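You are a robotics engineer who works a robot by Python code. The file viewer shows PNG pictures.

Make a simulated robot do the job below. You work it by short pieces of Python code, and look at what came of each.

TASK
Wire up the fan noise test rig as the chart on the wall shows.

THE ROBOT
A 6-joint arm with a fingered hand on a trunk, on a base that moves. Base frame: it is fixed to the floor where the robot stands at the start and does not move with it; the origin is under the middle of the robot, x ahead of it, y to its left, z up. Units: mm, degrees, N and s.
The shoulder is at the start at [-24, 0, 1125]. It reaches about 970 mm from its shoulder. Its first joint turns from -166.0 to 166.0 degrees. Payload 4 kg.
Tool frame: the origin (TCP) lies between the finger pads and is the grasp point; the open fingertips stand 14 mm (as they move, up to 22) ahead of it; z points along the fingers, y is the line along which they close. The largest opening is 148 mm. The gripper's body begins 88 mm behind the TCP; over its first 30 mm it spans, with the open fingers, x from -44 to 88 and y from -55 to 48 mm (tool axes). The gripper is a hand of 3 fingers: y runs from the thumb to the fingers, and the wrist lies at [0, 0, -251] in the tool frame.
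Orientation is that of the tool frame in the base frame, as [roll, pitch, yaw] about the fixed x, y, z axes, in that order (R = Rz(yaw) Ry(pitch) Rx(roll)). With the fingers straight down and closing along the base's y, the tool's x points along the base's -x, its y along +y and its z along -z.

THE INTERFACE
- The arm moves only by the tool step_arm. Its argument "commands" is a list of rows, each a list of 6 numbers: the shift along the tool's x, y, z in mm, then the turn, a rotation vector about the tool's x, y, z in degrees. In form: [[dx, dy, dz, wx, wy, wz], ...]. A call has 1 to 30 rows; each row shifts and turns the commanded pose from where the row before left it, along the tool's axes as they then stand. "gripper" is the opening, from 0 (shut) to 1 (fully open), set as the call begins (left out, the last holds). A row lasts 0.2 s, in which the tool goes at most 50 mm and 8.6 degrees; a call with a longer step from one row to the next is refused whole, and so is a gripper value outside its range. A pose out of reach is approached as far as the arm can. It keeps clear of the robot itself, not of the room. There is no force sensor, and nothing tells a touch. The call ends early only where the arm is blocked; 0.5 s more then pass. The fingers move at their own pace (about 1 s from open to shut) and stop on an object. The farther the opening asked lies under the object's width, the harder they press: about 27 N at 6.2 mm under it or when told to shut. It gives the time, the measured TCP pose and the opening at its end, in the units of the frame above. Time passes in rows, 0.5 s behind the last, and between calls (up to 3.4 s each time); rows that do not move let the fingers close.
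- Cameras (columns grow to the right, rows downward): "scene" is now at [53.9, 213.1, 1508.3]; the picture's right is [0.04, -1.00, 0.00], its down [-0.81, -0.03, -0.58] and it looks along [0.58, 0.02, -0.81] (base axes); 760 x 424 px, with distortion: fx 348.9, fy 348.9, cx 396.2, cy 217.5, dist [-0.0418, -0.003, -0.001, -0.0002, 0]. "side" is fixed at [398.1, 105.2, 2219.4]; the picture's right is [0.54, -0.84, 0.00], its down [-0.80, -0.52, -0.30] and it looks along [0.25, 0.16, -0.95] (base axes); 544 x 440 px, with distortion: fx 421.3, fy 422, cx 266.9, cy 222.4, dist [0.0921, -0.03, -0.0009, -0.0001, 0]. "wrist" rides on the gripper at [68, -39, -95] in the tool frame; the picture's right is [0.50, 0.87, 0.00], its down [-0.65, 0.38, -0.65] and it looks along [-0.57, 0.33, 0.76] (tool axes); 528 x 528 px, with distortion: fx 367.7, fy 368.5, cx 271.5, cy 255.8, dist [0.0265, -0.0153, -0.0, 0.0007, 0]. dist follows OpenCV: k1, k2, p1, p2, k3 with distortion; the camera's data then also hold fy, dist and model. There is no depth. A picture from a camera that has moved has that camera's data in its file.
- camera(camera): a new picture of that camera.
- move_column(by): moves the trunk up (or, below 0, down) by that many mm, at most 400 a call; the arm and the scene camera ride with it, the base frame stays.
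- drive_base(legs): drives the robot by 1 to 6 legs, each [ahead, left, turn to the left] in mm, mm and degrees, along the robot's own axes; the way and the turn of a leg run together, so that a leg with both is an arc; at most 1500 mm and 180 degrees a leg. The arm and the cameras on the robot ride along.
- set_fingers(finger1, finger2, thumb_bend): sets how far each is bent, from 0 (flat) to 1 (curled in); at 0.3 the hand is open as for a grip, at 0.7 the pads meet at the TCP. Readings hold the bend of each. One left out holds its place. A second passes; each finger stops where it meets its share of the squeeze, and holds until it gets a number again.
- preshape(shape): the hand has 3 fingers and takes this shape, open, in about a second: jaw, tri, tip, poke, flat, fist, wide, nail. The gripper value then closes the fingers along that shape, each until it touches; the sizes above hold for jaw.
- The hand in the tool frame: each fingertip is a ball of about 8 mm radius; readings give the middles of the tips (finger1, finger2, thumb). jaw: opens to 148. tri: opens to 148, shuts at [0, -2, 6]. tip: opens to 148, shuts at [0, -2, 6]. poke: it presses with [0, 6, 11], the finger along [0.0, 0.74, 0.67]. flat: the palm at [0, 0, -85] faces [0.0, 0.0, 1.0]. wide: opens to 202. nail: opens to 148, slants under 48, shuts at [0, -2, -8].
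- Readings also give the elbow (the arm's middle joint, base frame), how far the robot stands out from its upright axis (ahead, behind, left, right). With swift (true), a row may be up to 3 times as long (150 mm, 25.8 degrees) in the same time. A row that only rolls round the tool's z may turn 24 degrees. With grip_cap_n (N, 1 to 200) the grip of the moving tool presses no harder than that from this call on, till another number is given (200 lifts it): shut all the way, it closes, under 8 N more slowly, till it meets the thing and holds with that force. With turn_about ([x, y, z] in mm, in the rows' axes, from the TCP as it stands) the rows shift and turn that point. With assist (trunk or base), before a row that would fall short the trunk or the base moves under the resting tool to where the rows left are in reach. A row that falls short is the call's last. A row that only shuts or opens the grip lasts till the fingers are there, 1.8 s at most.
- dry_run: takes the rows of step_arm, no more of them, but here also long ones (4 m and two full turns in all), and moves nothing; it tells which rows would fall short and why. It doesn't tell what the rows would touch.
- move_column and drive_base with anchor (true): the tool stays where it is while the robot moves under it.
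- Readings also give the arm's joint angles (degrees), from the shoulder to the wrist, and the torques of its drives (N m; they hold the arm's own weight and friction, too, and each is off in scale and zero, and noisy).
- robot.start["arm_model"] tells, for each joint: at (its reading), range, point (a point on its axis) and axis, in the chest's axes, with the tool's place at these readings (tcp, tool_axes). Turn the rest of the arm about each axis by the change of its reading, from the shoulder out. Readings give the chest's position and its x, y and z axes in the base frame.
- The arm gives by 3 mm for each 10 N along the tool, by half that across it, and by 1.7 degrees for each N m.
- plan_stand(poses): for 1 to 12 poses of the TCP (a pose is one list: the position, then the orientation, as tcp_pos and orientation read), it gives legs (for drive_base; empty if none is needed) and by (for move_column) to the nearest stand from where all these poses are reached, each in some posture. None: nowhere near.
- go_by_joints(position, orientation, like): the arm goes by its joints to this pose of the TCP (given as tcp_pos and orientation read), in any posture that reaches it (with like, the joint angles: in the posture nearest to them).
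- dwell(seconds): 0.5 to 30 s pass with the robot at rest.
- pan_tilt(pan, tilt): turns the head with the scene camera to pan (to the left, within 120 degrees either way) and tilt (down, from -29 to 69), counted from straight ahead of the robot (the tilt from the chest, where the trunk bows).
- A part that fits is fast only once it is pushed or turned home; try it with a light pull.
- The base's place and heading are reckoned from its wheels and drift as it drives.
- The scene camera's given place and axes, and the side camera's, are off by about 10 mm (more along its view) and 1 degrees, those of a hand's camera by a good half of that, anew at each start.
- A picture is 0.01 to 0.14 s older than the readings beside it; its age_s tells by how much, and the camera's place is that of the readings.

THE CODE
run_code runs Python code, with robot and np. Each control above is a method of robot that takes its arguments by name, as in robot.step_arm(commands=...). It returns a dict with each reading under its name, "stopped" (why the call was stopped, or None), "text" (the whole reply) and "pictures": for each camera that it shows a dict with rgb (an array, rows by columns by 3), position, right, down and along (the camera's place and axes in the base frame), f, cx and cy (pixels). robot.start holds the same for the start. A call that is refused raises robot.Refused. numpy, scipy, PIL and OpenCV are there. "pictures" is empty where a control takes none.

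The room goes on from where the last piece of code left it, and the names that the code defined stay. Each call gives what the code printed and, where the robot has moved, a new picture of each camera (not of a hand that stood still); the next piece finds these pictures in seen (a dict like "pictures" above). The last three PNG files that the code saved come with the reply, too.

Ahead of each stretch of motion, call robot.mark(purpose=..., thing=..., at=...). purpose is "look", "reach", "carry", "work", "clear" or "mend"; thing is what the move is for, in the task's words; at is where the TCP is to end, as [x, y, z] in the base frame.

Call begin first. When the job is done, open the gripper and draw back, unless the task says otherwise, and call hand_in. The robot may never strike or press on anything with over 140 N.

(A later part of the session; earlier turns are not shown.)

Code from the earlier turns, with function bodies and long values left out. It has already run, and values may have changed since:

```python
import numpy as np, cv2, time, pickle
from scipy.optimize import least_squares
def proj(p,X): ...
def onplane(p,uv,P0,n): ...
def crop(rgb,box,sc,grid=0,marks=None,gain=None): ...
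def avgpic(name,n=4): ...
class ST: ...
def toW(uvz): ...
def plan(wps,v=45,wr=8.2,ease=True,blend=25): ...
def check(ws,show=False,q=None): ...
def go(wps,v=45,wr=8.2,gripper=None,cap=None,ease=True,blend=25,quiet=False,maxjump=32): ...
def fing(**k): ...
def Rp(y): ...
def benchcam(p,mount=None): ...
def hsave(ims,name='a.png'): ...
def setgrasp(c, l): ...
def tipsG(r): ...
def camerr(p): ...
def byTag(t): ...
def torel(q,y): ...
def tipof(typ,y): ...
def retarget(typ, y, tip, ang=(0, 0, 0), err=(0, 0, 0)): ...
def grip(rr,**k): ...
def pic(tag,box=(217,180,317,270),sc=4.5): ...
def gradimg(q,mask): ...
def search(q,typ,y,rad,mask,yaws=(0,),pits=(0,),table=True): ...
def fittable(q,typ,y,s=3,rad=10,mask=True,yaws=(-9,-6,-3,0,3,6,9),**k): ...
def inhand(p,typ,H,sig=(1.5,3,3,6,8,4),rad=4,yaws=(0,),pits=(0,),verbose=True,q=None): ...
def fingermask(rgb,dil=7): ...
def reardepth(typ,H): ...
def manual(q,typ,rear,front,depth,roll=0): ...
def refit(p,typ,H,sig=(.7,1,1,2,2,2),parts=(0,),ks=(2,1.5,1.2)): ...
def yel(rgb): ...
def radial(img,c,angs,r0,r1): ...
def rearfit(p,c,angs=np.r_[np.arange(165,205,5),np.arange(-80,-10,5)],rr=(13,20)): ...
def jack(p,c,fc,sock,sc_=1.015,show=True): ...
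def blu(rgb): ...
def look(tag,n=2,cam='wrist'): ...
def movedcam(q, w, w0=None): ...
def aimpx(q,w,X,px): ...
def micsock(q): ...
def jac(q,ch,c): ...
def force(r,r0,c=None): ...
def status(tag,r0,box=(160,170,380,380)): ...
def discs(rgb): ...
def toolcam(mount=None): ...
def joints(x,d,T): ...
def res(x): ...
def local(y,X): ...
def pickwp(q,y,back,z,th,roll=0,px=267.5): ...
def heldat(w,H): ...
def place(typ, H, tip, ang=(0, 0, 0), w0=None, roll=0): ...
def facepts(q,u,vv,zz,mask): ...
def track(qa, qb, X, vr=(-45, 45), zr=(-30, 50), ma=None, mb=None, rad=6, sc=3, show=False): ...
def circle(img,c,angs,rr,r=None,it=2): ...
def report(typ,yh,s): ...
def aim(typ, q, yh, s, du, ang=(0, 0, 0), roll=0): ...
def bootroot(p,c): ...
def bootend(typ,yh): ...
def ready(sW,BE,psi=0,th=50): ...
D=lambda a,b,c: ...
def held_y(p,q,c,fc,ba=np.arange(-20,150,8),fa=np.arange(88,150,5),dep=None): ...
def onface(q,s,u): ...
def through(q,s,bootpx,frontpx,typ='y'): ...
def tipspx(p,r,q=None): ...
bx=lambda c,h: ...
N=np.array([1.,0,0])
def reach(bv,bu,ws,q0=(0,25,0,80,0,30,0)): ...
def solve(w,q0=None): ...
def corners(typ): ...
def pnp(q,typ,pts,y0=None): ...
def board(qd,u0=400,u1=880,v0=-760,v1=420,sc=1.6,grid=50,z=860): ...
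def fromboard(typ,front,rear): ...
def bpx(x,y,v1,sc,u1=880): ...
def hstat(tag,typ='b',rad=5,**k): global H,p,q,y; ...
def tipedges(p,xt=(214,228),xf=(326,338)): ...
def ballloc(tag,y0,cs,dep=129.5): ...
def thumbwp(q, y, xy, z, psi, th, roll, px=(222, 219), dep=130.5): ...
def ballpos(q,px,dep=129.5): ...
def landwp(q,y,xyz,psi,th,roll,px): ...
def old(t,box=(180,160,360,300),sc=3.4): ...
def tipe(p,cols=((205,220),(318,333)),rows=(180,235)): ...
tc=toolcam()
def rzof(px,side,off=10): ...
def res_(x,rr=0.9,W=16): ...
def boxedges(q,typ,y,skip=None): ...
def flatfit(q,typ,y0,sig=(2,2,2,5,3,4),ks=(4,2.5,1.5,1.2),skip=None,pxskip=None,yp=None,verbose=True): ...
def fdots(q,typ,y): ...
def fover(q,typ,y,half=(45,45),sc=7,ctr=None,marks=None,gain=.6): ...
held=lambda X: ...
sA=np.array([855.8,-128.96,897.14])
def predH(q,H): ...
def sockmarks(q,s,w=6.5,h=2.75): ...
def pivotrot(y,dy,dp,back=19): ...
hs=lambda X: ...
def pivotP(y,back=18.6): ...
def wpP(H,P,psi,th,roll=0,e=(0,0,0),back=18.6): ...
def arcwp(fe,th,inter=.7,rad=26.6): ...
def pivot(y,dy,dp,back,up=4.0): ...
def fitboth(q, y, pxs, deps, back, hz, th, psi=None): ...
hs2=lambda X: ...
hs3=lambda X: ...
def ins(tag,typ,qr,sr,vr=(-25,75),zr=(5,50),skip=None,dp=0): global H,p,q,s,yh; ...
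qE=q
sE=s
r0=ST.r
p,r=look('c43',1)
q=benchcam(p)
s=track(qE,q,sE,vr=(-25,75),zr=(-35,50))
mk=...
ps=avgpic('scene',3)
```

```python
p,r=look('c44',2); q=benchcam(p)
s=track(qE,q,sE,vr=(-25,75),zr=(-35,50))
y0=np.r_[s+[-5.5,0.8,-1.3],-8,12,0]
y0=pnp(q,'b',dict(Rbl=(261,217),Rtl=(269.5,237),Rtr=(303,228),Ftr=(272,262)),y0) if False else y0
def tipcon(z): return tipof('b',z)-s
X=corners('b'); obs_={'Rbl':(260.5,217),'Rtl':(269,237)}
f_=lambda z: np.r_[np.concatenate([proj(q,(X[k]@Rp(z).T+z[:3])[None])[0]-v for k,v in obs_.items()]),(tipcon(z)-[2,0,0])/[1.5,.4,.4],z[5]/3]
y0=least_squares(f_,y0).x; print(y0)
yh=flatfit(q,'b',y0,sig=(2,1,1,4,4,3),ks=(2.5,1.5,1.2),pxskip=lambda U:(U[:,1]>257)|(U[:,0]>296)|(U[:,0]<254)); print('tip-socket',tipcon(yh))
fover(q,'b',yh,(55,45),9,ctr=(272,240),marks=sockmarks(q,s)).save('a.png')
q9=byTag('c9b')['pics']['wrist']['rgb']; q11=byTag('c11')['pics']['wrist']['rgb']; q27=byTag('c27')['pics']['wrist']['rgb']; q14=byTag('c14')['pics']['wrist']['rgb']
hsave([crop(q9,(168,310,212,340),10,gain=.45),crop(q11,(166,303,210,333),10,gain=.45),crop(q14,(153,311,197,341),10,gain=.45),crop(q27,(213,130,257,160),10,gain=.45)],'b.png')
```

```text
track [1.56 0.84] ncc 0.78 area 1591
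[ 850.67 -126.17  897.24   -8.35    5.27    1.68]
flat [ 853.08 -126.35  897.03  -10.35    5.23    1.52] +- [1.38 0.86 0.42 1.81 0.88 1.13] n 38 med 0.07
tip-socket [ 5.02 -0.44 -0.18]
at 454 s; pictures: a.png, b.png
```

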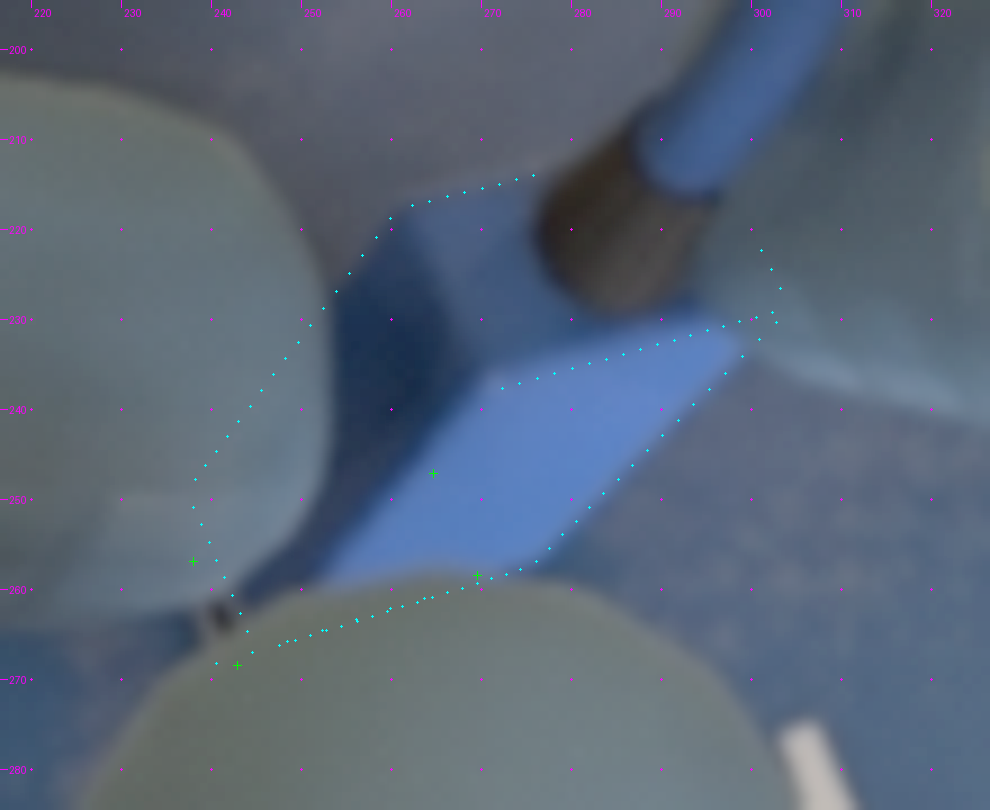

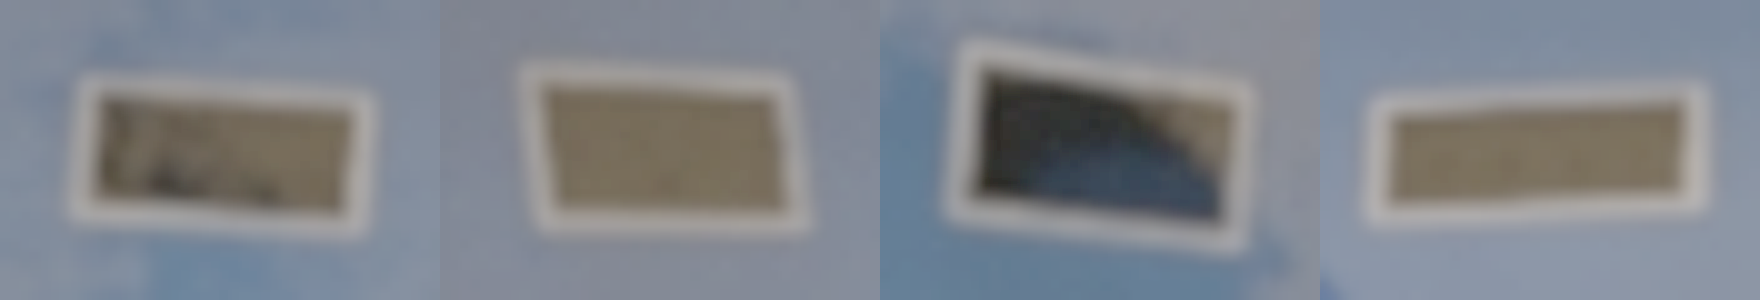

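```python
robot.mark(purpose='mend',thing='blue plug',at=list(np.round(toW([800,-131,915]),0)))
go([ST.w+[-7,0,-1,0,0,0]],v=5)
fing(finger1=0.58,thumb_bend=0.55)
p,_=look('c45',2); q=benchcam(p); im0=crop(p['rgb'],(200,170,340,290),5,grid=10,gain=.6)
setgrasp([-5,0,-8],[0,1,0]); print(ST.w)
w=np.r_[800,-132.5,915,0,43,0]
print(check(plan([ST.w+[-4,0,10,0,0,0],w],v=9,wr=3.8))[:2])
im0.save('a.png')
```

```text
t 455.3 3 rows; at [ 820.71 -134.78  895.55    1.5    37.      0.  ] err [-2.2   4.44  2.16  0.43  1.11  0.25] q [6.2, 20.5, 0.0, 90.5, 60.2, 39.3, -118.2]
bend [0.57, 1.0, 0.56] tips [-16.45  27.51   6.2  -20.62  -0.11 -44.9  -14.11 -23.84  -1.9 ] gap 36.0 
[ 815.93 -139.89  904.17   16.27   40.59   22.49]
(np.float64(1.4283757389873586e-12), np.float64(24.981829416162093))
at 457 s; pictures: scene, wrist, side, a.png
```

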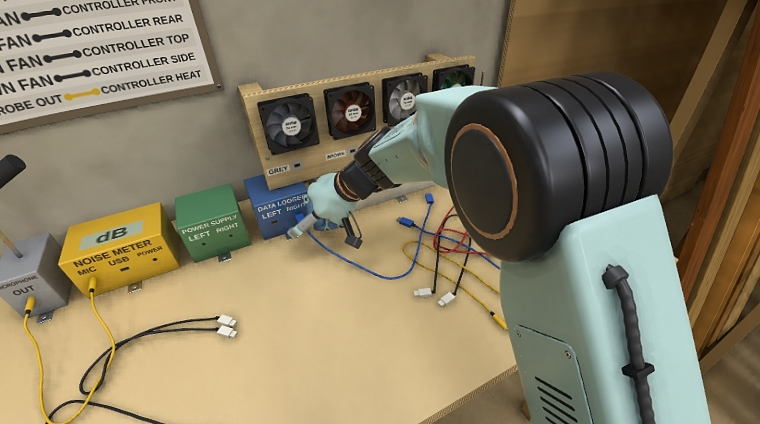

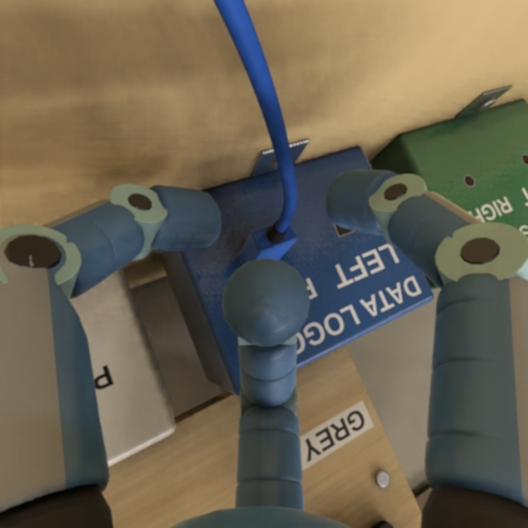

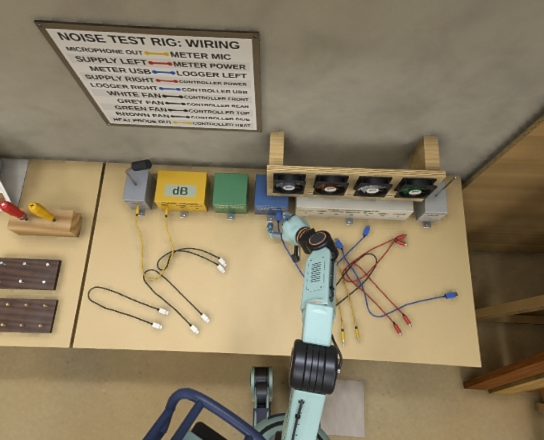

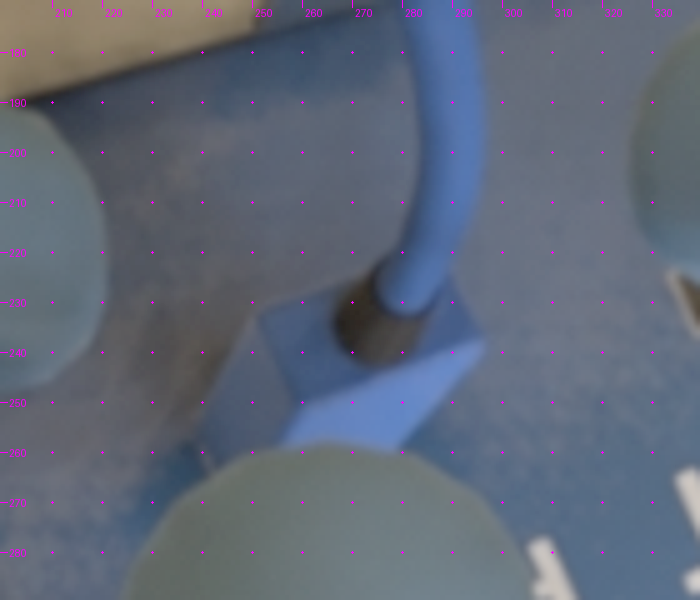

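```python
p,_=look('c45b',4); q=benchcam(p)
s=track(qE,q,sE,vr=(-25,75),zr=(-35,50))
obs_={'Rbl':(250,232.5),'Rtl':(259,251),'Rtr':(297,237.5),'Rbr':(288.5,220)}
f_=lambda z: np.r_[np.concatenate([proj(q,(X[k]@Rp(z).T+z[:3])[None])[0]-v for k,v in obs_.items()]),(tipcon(z)-[4,0,0])/[4,.4,.4],z[5]/3]
y0=least_squares(f_,np.r_[s+[-3,0,0],0,5,0]).x; print(y0)
yh=flatfit(q,'b',y0,sig=(3,1,1,4,4,3),ks=(2,1.5,1.2),pxskip=lambda U:(U[:,1]>256)); print('tip-socket',tipcon(yh))
ps=avgpic('scene',4)
hsave([fover(q,'b',yh,(45,35),11,ctr=(268,243),marks=sockmarks(q,s),gain=.5),crop(ps['rgb'],(275,200,325,245),17,gain=.7)],'a.png')
```

```text
track [ 1.84 -0.26] ncc 0.83 area 1465
[ 854.91 -126.82  896.35   -1.19    4.22    0.45]
flat [ 851.33 -127.66  896.72    0.54    3.25   -0.47] +- [0.95 0.7  0.51 1.42 1.02 0.84] n 57 med 0.19
tip-socket [ 3.41 -0.54  0.33]
at 457 s; pictures: a.png
```

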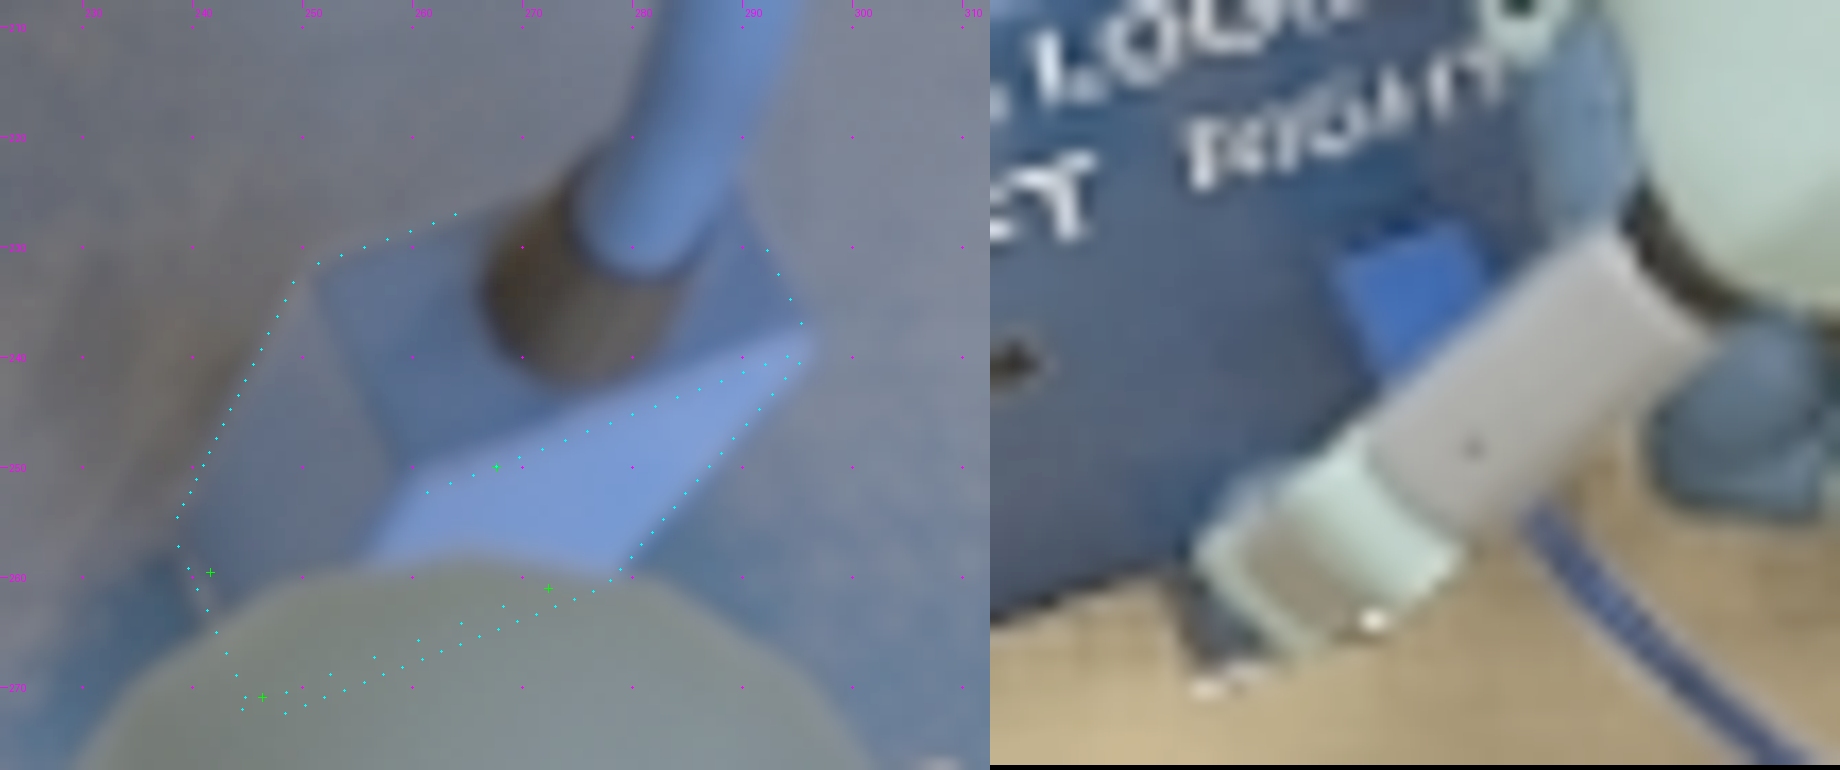

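```python
robot.mark(purpose='look',thing='blue plug',at=list(np.round(toW([815,-135,965]),0)))
go([ST.w+[-4,0,14,0,0,0],[815,-135,965,2,27,0]],v=16,wr=5)
p,_=look('c46',4); q=benchcam(p)
s=track(qE,q,sE,vr=(-25,75),zr=(-35,50))
yh=flatfit(q,'b',np.r_[s+[-2.5,0,0],0,2,0],sig=(3,1,1,4,4,3),ks=(3,2,1.5,1.2)); print('front-socket',yh[:3]-s,'tip-socket',tipcon(yh))
fover(q,'b',yh,(45,45),10,marks=sockmarks(q,s),gain=.5).save('a.png')
```

```text
t 458.7 8 rows; at [ 815. -135.  965.    2.   27.    0.] err [-1.84  1.93 -0.14  0.1   0.01  0.11] q [-6.8, 17.8, 0.0, 76.7, -3.6, 46.1, -55.3]
track [ 2.72 -3.5 ] ncc 0.09 area 1728
flat [ 852.08 -126.16  894.37    0.52    2.25   -0.19] +- [1.28 1.   0.97 2.64 0.81 2.34] n 22 med 0.24
front-socket [-3.72 -0.    0.77] tip-socket [4.17 0.07 1.08]
at 459 s; pictures: scene, wrist, side, a.png
```

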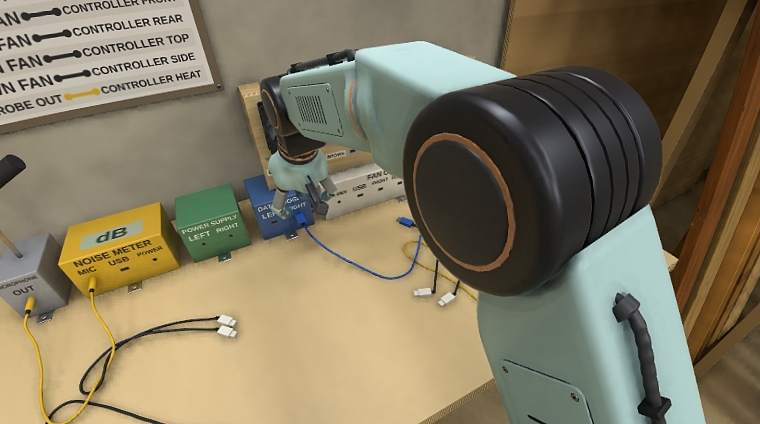

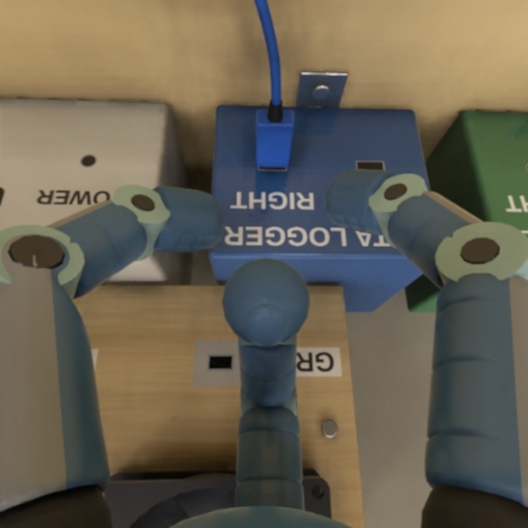

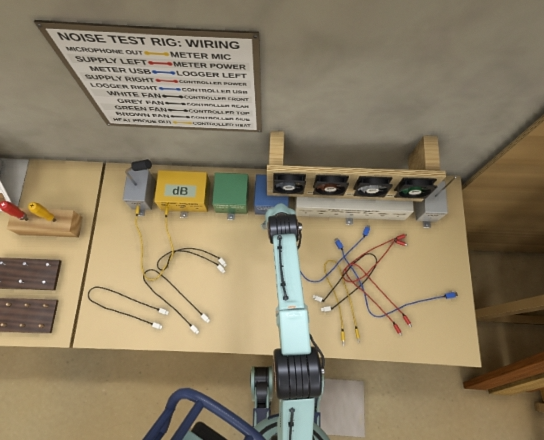

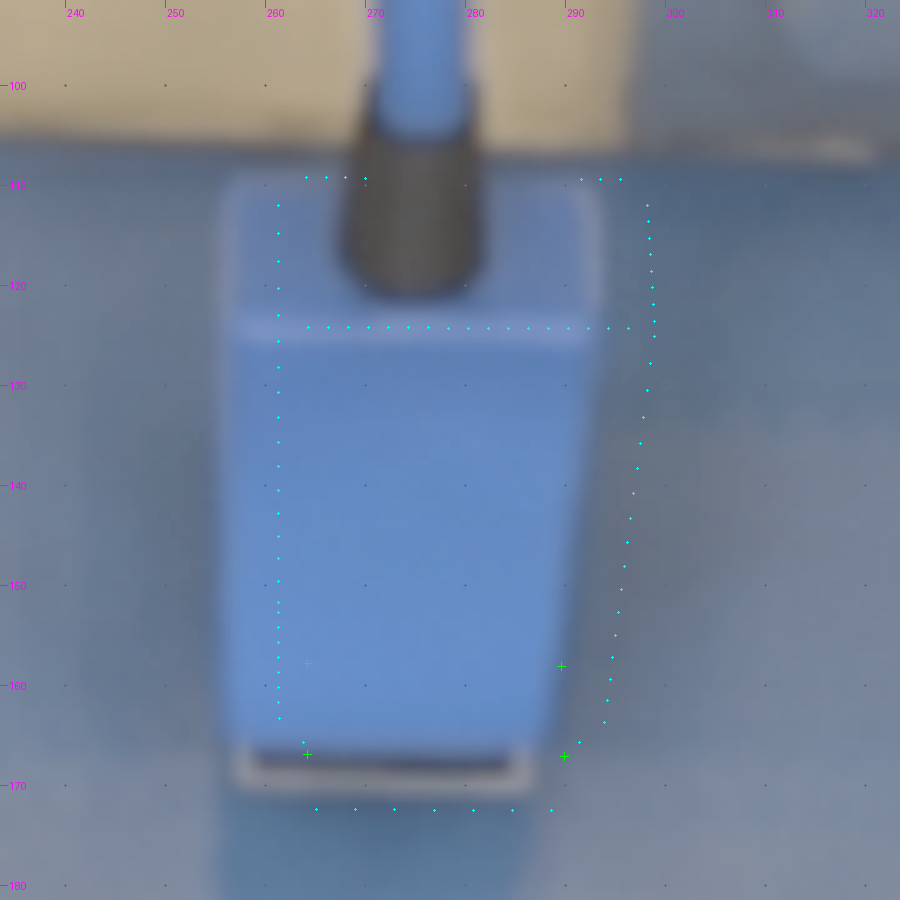

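```python
qF=q; sF=onplane(q,[(271.6,163.2)],[855.8,0,0],N)[0]; print(sF)
yh=flatfit(q,'b',np.r_[sF+[-5,0,0],0,2,0],sig=(1,1,1,3,3,3),ks=(3,2,1.5,1.2)); print(yh[:3]-sF); yF=yh.copy()
w=np.r_[803,-131.5,919,0,43,0]
robot.mark(purpose='reach',thing='blue plug',at=list(np.round(toW(w[:3]),0)))
go([[797,-133,950,1,34,0],w],v=9,wr=3.8,gripper=0,cap=200)
p,_=look('c47',2); q=benchcam(p); print(tipsG(ST.r).ravel(),camerr(p))
fover(q,'b',yF,(80,80),6,ctr=(268,235)).save('a.png')
```

```text
[ 855.8  -128.93  894.06]
flat [ 848.11 -128.67  892.5     0.69   -7.01    1.43] +- [0.61 0.12 0.7  0.29 1.36 0.88] n 70 med 0.12
[-7.69  0.26 -1.56]
t 460.8 8 rows; at [ 803.  -131.5  919.     0.    43.     0. ] err [-0.12  1.55  1.97  0.11 -0.16  0.13] q [-8.2, 12.4, 0.0, 100.3, -25.1, 13.4, -31.8]
[ -7.26  13.43  -7.1    2.39   3.93 -10.3   -3.9   -5.95  -4.3 ] [-0.71  1.7   0.15]
at 461 s; pictures: scene, wrist, side, a.png
```

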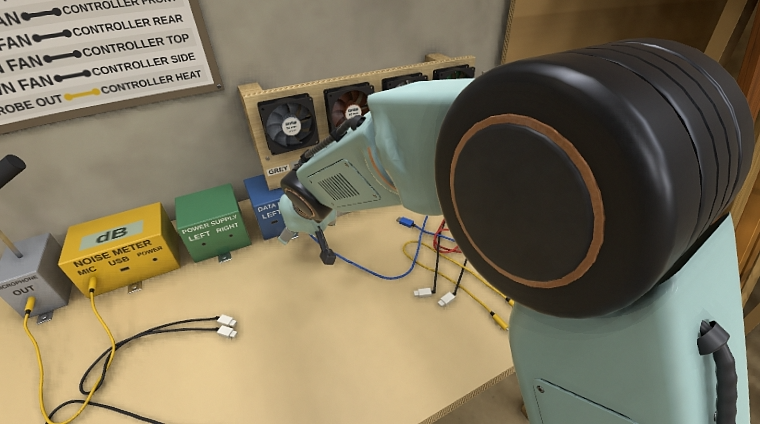

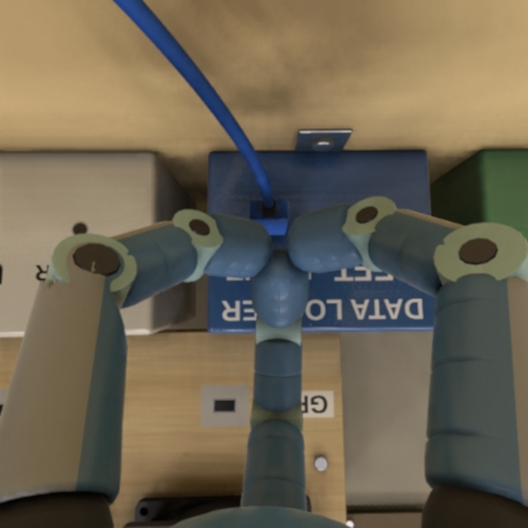

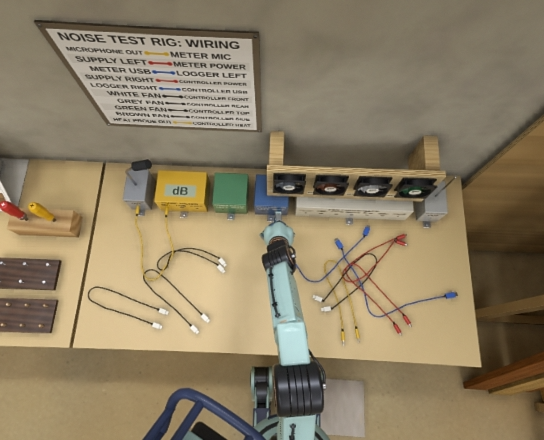

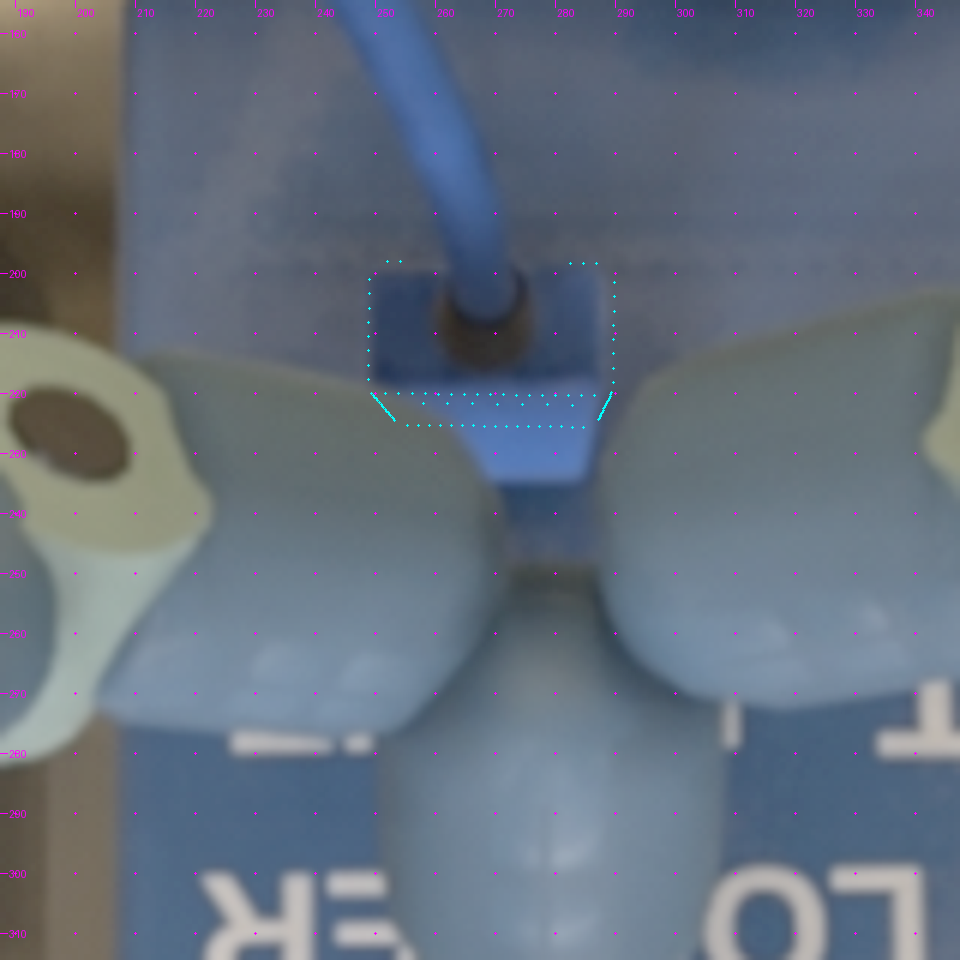

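```python
s=track(qE,q,sE,vr=(-25,75),zr=(-35,50))
yh=flatfit(q,'b',np.r_[s+[-5,0,0],0,2,0],sig=(.7,1,1,3,3,3),ks=(3,2,1.5,1.2),pxskip=lambda U:(U[:,1]>218)&(U[:,0]<270)); print(yh[:3]-s); yF=yh.copy()
def fitfork(q,y,pxs,deps,back,up,th):
    R=Rp(y)
    def f(x):
        w=np.r_[x[:4],th,x[4]]; qq=movedcam(q,w); A=[(ballpos(qq,px,d)-y[:3])@R for px,d in zip(pxs,deps)]
        return [(A[0][0]+A[1][0])/2+back,A[0][1]+A[1][1],A[0][2]-up,A[1][2]-up,A[0][0]-A[1][0]]
    x=least_squares(f,np.r_[ST.w[:4],ST.w[5]]).x; return np.r_[x[:4],th,x[4]]
T=tipsG(ST.r); print([(X_-tc['position'])@tc['along'] for X_ in T])
FPX=[(246,247),(312.5,242)]; FD=[124,120]
g=fitfork(q,yh,FPX,FD,28.1+13,5.5,43); print(g)
go([g+[-1,0,6,0,0,0],g],v=[8,4],wr=3.5)
p,_=look('c48',2); q=benchcam(p); print(tipsG(ST.r).ravel(),camerr(p))
fover(q,'b',yF,(70,60),7,ctr=(275,235)).save('a.png')
```

```text
track [-0.65 -0.57] ncc 0.73 area 2094
flat [ 854.46 -129.78  896.18   -0.56    3.37   -1.04] +- [1.2  0.17 0.23 0.4  0.38 0.82] n 54 med 0.18
[-1.34 -0.25 -0.34]
[np.float64(122.1983536612387), np.float64(126.10705810924372), np.float64(126.46154571933738)]
[ 814.71 -135.19  905.75  -11.34   43.      1.18]
t 462.4 7 rows; at [ 814.71 -135.19  905.75  -11.34   43.      1.18] err [-2.2   4.67  1.33  0.39 -0.22  0.14] q [-10.9, 15.7, 0.0, 97.1, -48.2, 19.5, 0.9]
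[-5.37  6.1  -7.9   4.36  4.76 -9.   -2.05 -3.55 -7.3 ] [0.4  2.19 2.3 ]
at 462 s; pictures: scene, wrist, side, a.png
```

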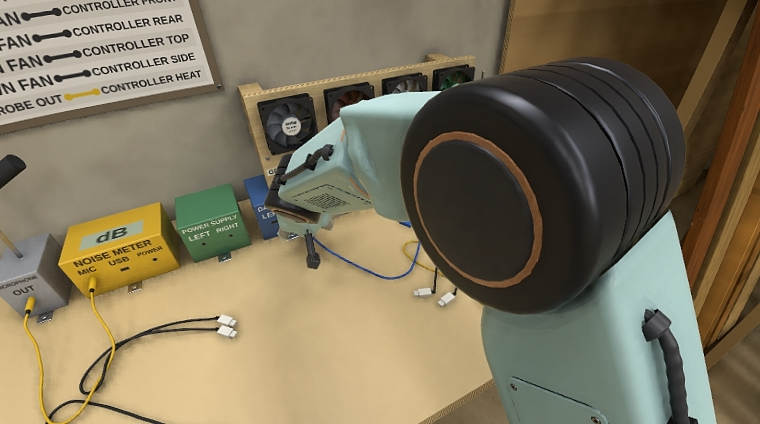

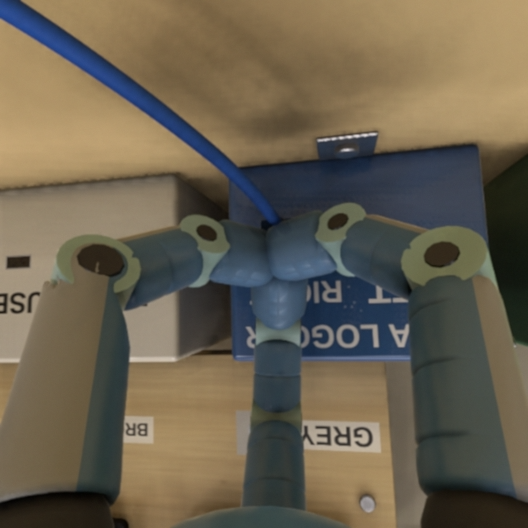

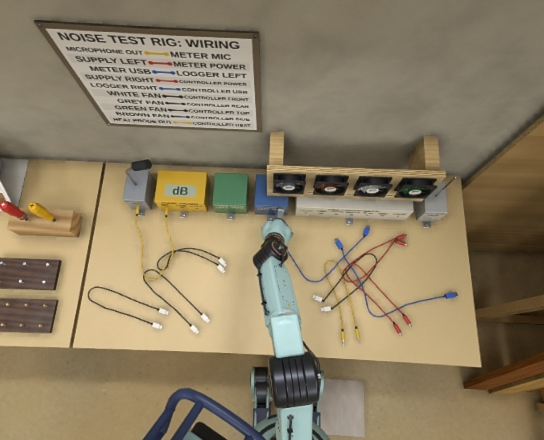

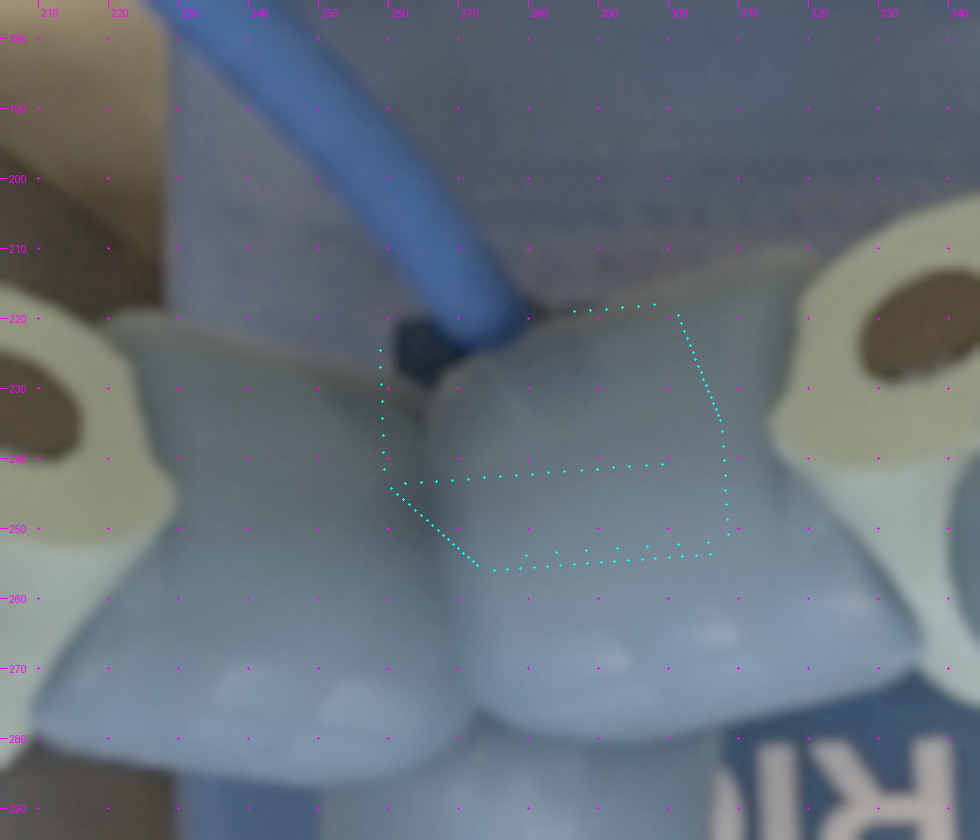

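```python
r0=ST.r; c0=camerr(p)
robot.mark(purpose='work',thing='blue plug into LOGGER RIGHT',at=list(np.round(toW(ST.w[:3]+[10,0,0]),0)))
ims=[]
for k in range(2):
    go([ST.w+[5,0,0,0,0,0]],v=2.5)
    p,_=look('c49_%d'%k,1); q=benchcam(p); F=force(ST.r,r0)[0]; print(tipsG(ST.r).ravel(),camerr(p)-c0,F)
    ims.append(fover(q,'b',np.r_[yF[:3]*[0,1,1]+[855.8,0,0],0,2,0],(50,45),7,ctr=(275,235)))
    if F[0]>22: break
hsave(ims,'a.png')
```

```text
t 463.4 4 rows; at [ 819.71 -135.19  905.75  -11.34   43.      1.18] err [-2.59  3.21  2.25  0.33 -0.35  0.14] q [-10.8, 16.1, 0.0, 96.4, -47.3, 19.7, -0.1]
[-5.03  7.29 -8.9   4.36  4.76 -9.   -2.05 -3.55 -7.3 ] [-1.43 -0.26 -0.4 ] [ 1.5  -0.73 -1.26]
t 464.4 4 rows; at [ 824.71 -135.19  905.75  -11.34   43.      1.18] err [-2.5   2.98  3.64  0.29 -0.3   0.21] q [-10.7, 16.7, 0.0, 95.2, -45.9, 20.0, -1.5]
[-6.23  5.21 -9.6   4.36  4.76 -9.   -2.05 -3.55 -7.3 ] [-2.04 -0.32  0.9 ] [ 2.04 -0.58 -3.05]
at 464 s; pictures: scene, wrist, side, a.png
```

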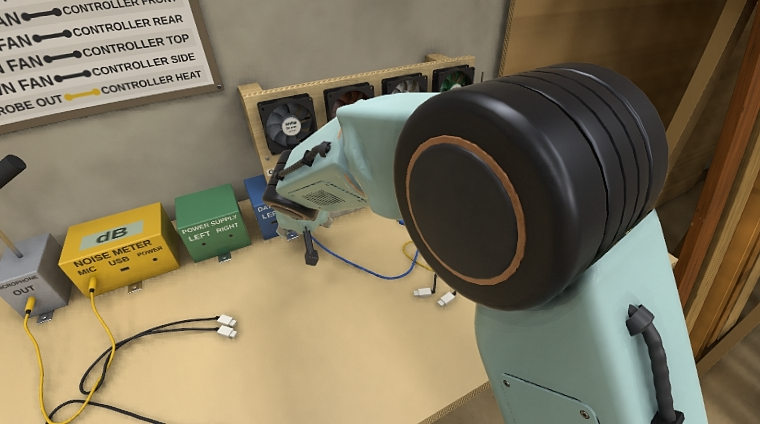

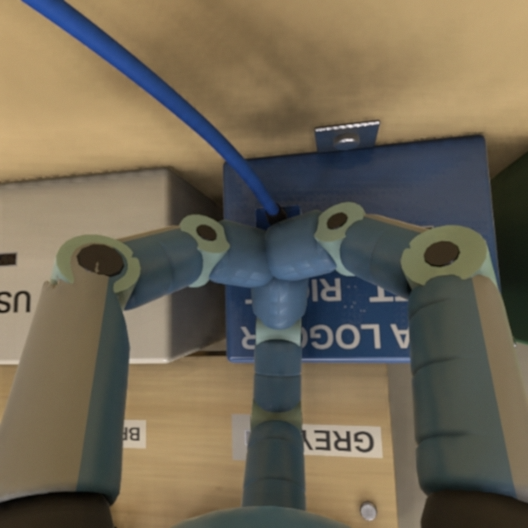

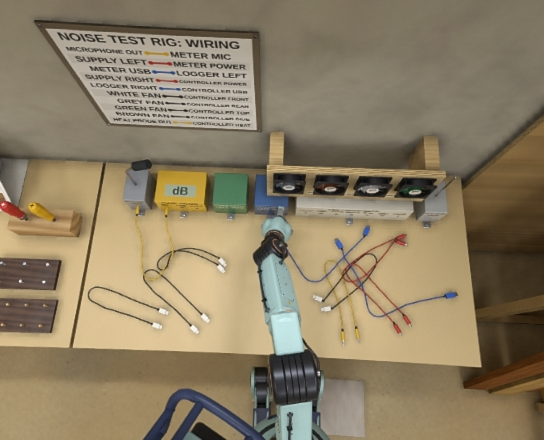

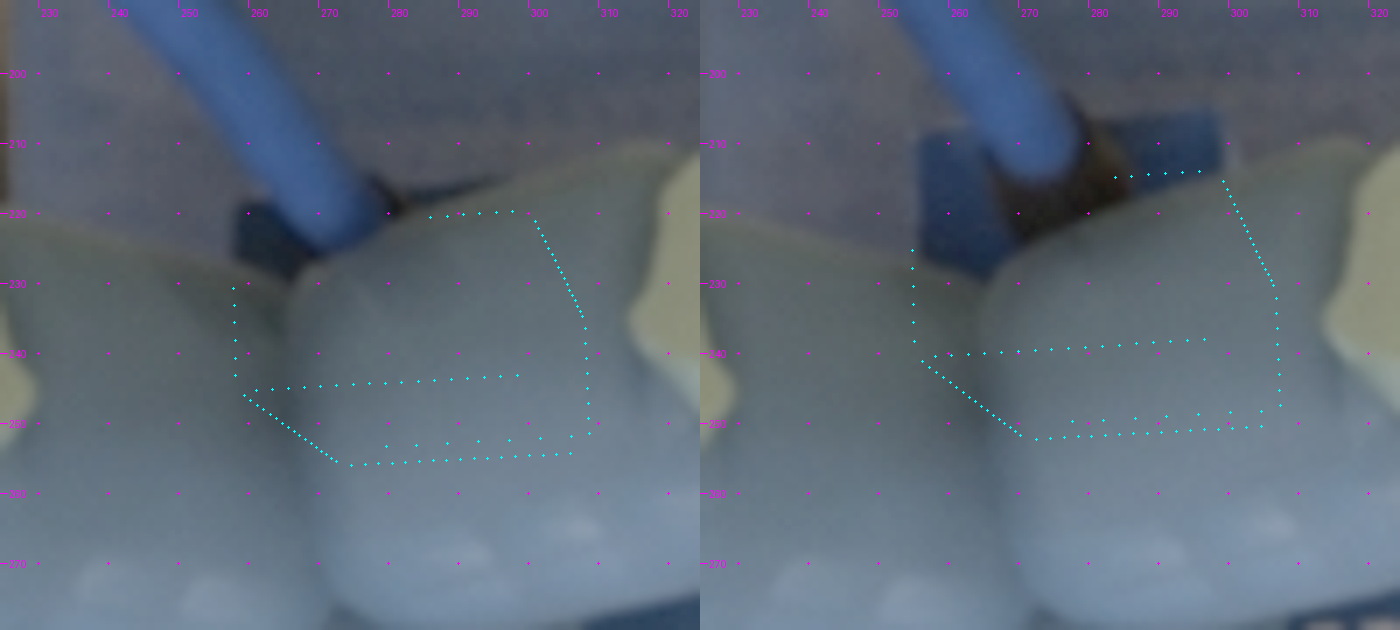

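```python
robot.mark(purpose='clear',thing='blue plug',at=list(np.round(toW([800,-135,965]),0)))
go([ST.w+[-10,0,3,0,0,0]],v=7)
go([[802,-136,935,-6,36,0],[795,-142,965,0,24,0]],v=16,wr=5,gripper=(2*22.5-16)/148)
p,_=look('c50',4); q=benchcam(p)
U=proj(q,sA[None])[0]; print(U)
c=np.round(U).astype(int)
hsave([crop(p['rgb'],(c[0]-35,c[1]-65,c[0]+35,c[1]+20),10,grid=10,gain=.5),crop(byTag('c46')['pics']['wrist']['rgb'],(237,100,307,185),10,grid=10,gain=.5)],'a.png'); print(q['position'],qF['position'])
```

```text
t 465.4 3 rows; at [ 814.71 -135.19  908.75  -11.34   43.      1.18] err [-0.32  3.91  0.85  0.33 -0.35  0.14] q [-10.9, 15.6, 0.0, 96.8, -47.5, 19.7, 0.2]
t 466.9 6 rows; at [ 795. -142.  965.    0.   24.    0.] err [-2.41  2.17  0.38  0.29 -0.05 -0.03] q [-6.5, 16.2, 0.0, 78.3, -4.0, 49.2, -53.7]
[285.7  194.71]
[ 683.01 -138.64 1014.6 ] [ 700.21 -135.92 1007.5 ]
at 467 s; pictures: scene, wrist, side, a.png
```

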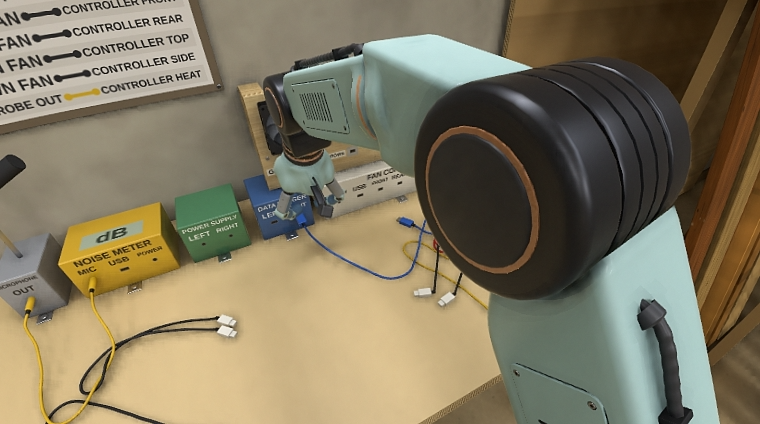

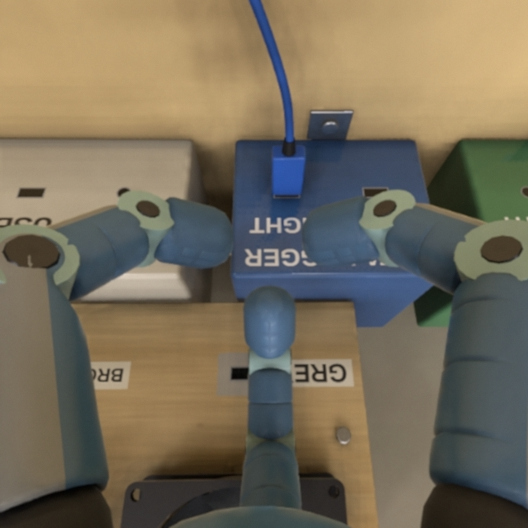

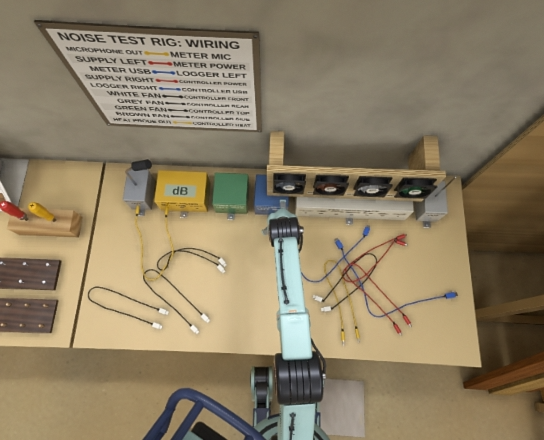

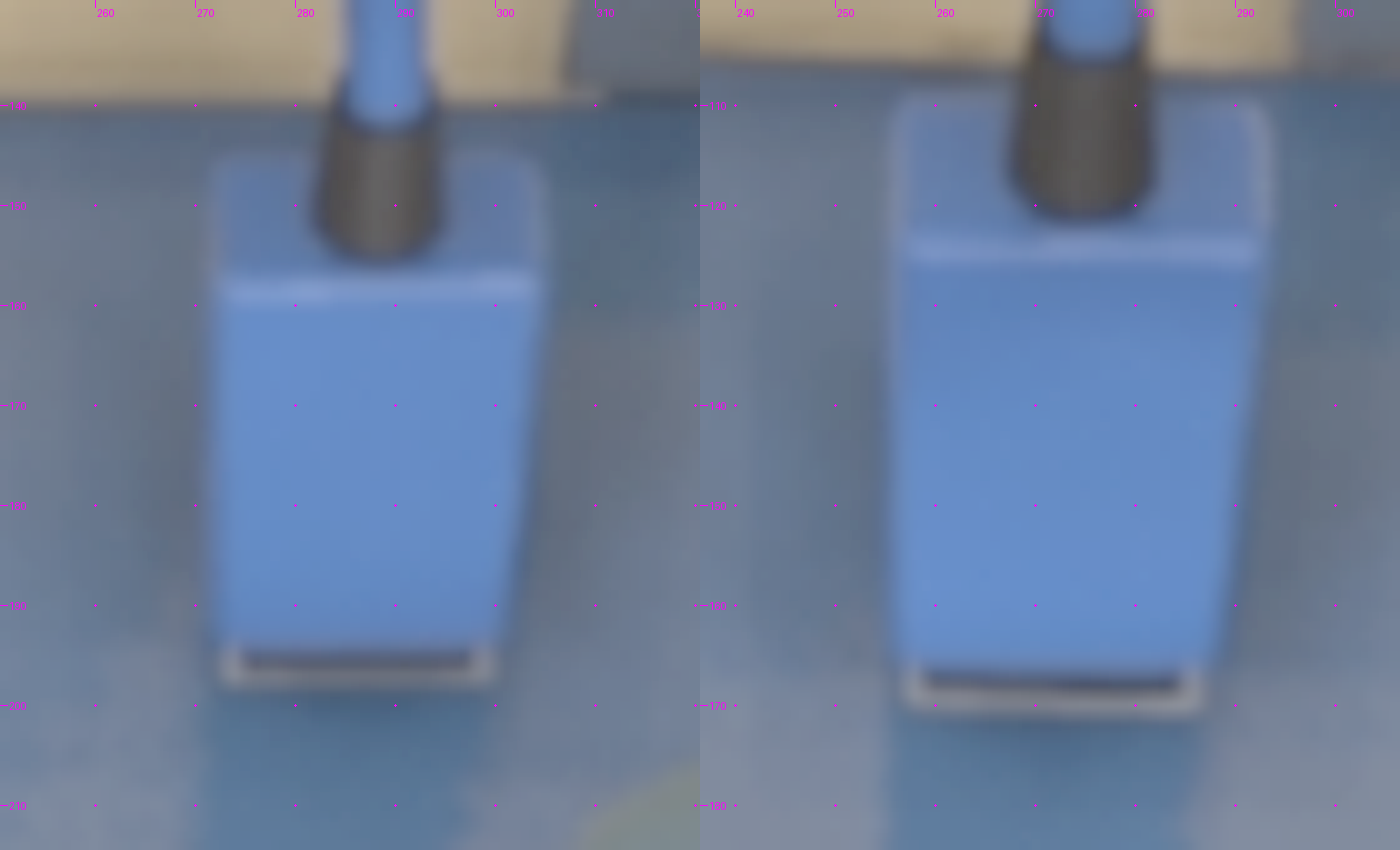

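```python
s=onplane(q,[(286.2,198.3)],[855.8,0,0],N)[0]-[0,0,3.65]; print(s); qG=q; sG=s
yh=flatfit(q,'b',np.r_[s+[-4,0,0],0,2,0],sig=(.5,1,.4,3,1,3),ks=(3,2,1.5,1.2)); print(yh[:3]-s); yG=yh.copy()
setgrasp([-11,0,-8],[0,1,0])
def thumbat(q,y,xyz,psi,th,px=(206.5,237),dep=118):
    T=y[:3]+Rp(y)@np.array(xyz,float); w=np.r_[T,psi,th,0]
    for _ in range(2): w[:3]+=T-ballpos(movedcam(q,w),px,dep)
    return w
g=thumbat(q,yh,(-28.1-15,-12,0),30,44); print(g)
robot.mark(purpose='reach',thing='blue plug',at=list(np.round(toW(g[:3]),0)))
go([g+[-6,0,22,-5,-3,0],g],v=[20,9],wr=5)
p,_=look('c51',3); q=benchcam(p); print(tipsG(ST.r).ravel(),camerr(p))
yh=flatfit(q,'b',yG,sig=(1,2,2,1,1,1),ks=(4,3,2,1.5))
print('thumb in plug frame',(ballpos(q,(206.5,237),118)-yh[:3])@Rp(yh))
fover(q,'b',yh,(70,50),8,ctr=(220,235)).save('a.png')
```

```text
[ 855.8  -128.74  895.87]
flat [ 851.56 -128.72  895.56    0.22    2.94    0.44] +- [0.44 0.08 0.36 0.28 0.64 0.74] n 76 med 0.11
[-4.24  0.02 -0.31]
[ 799.48 -126.2   897.06   30.     44.      0.  ]
t 469.3 10 rows; at [ 799.48 -126.2   897.06   30.     44.      0.  ] err [-0.62  1.92  1.98  0.03 -0.1   0.01] q [1.1, 16.0, 0.0, 97.8, 58.2, 26.2, -139.9]
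[-11.47  17.94  -8.1   22.56  -0.32  -7.8  -10.39 -19.4   -8.1 ] [0.33 3.4  1.49]
flat [ 851.55 -128.05  896.65   -0.64    3.74   -0.75] +- [0.93 0.34 0.09 0.75 0.28 0.58] n 49 med 0.24
thumb in plug frame [-43.15 -12.89  -0.08]
at 469 s; pictures: scene, wrist, side, a.png
```

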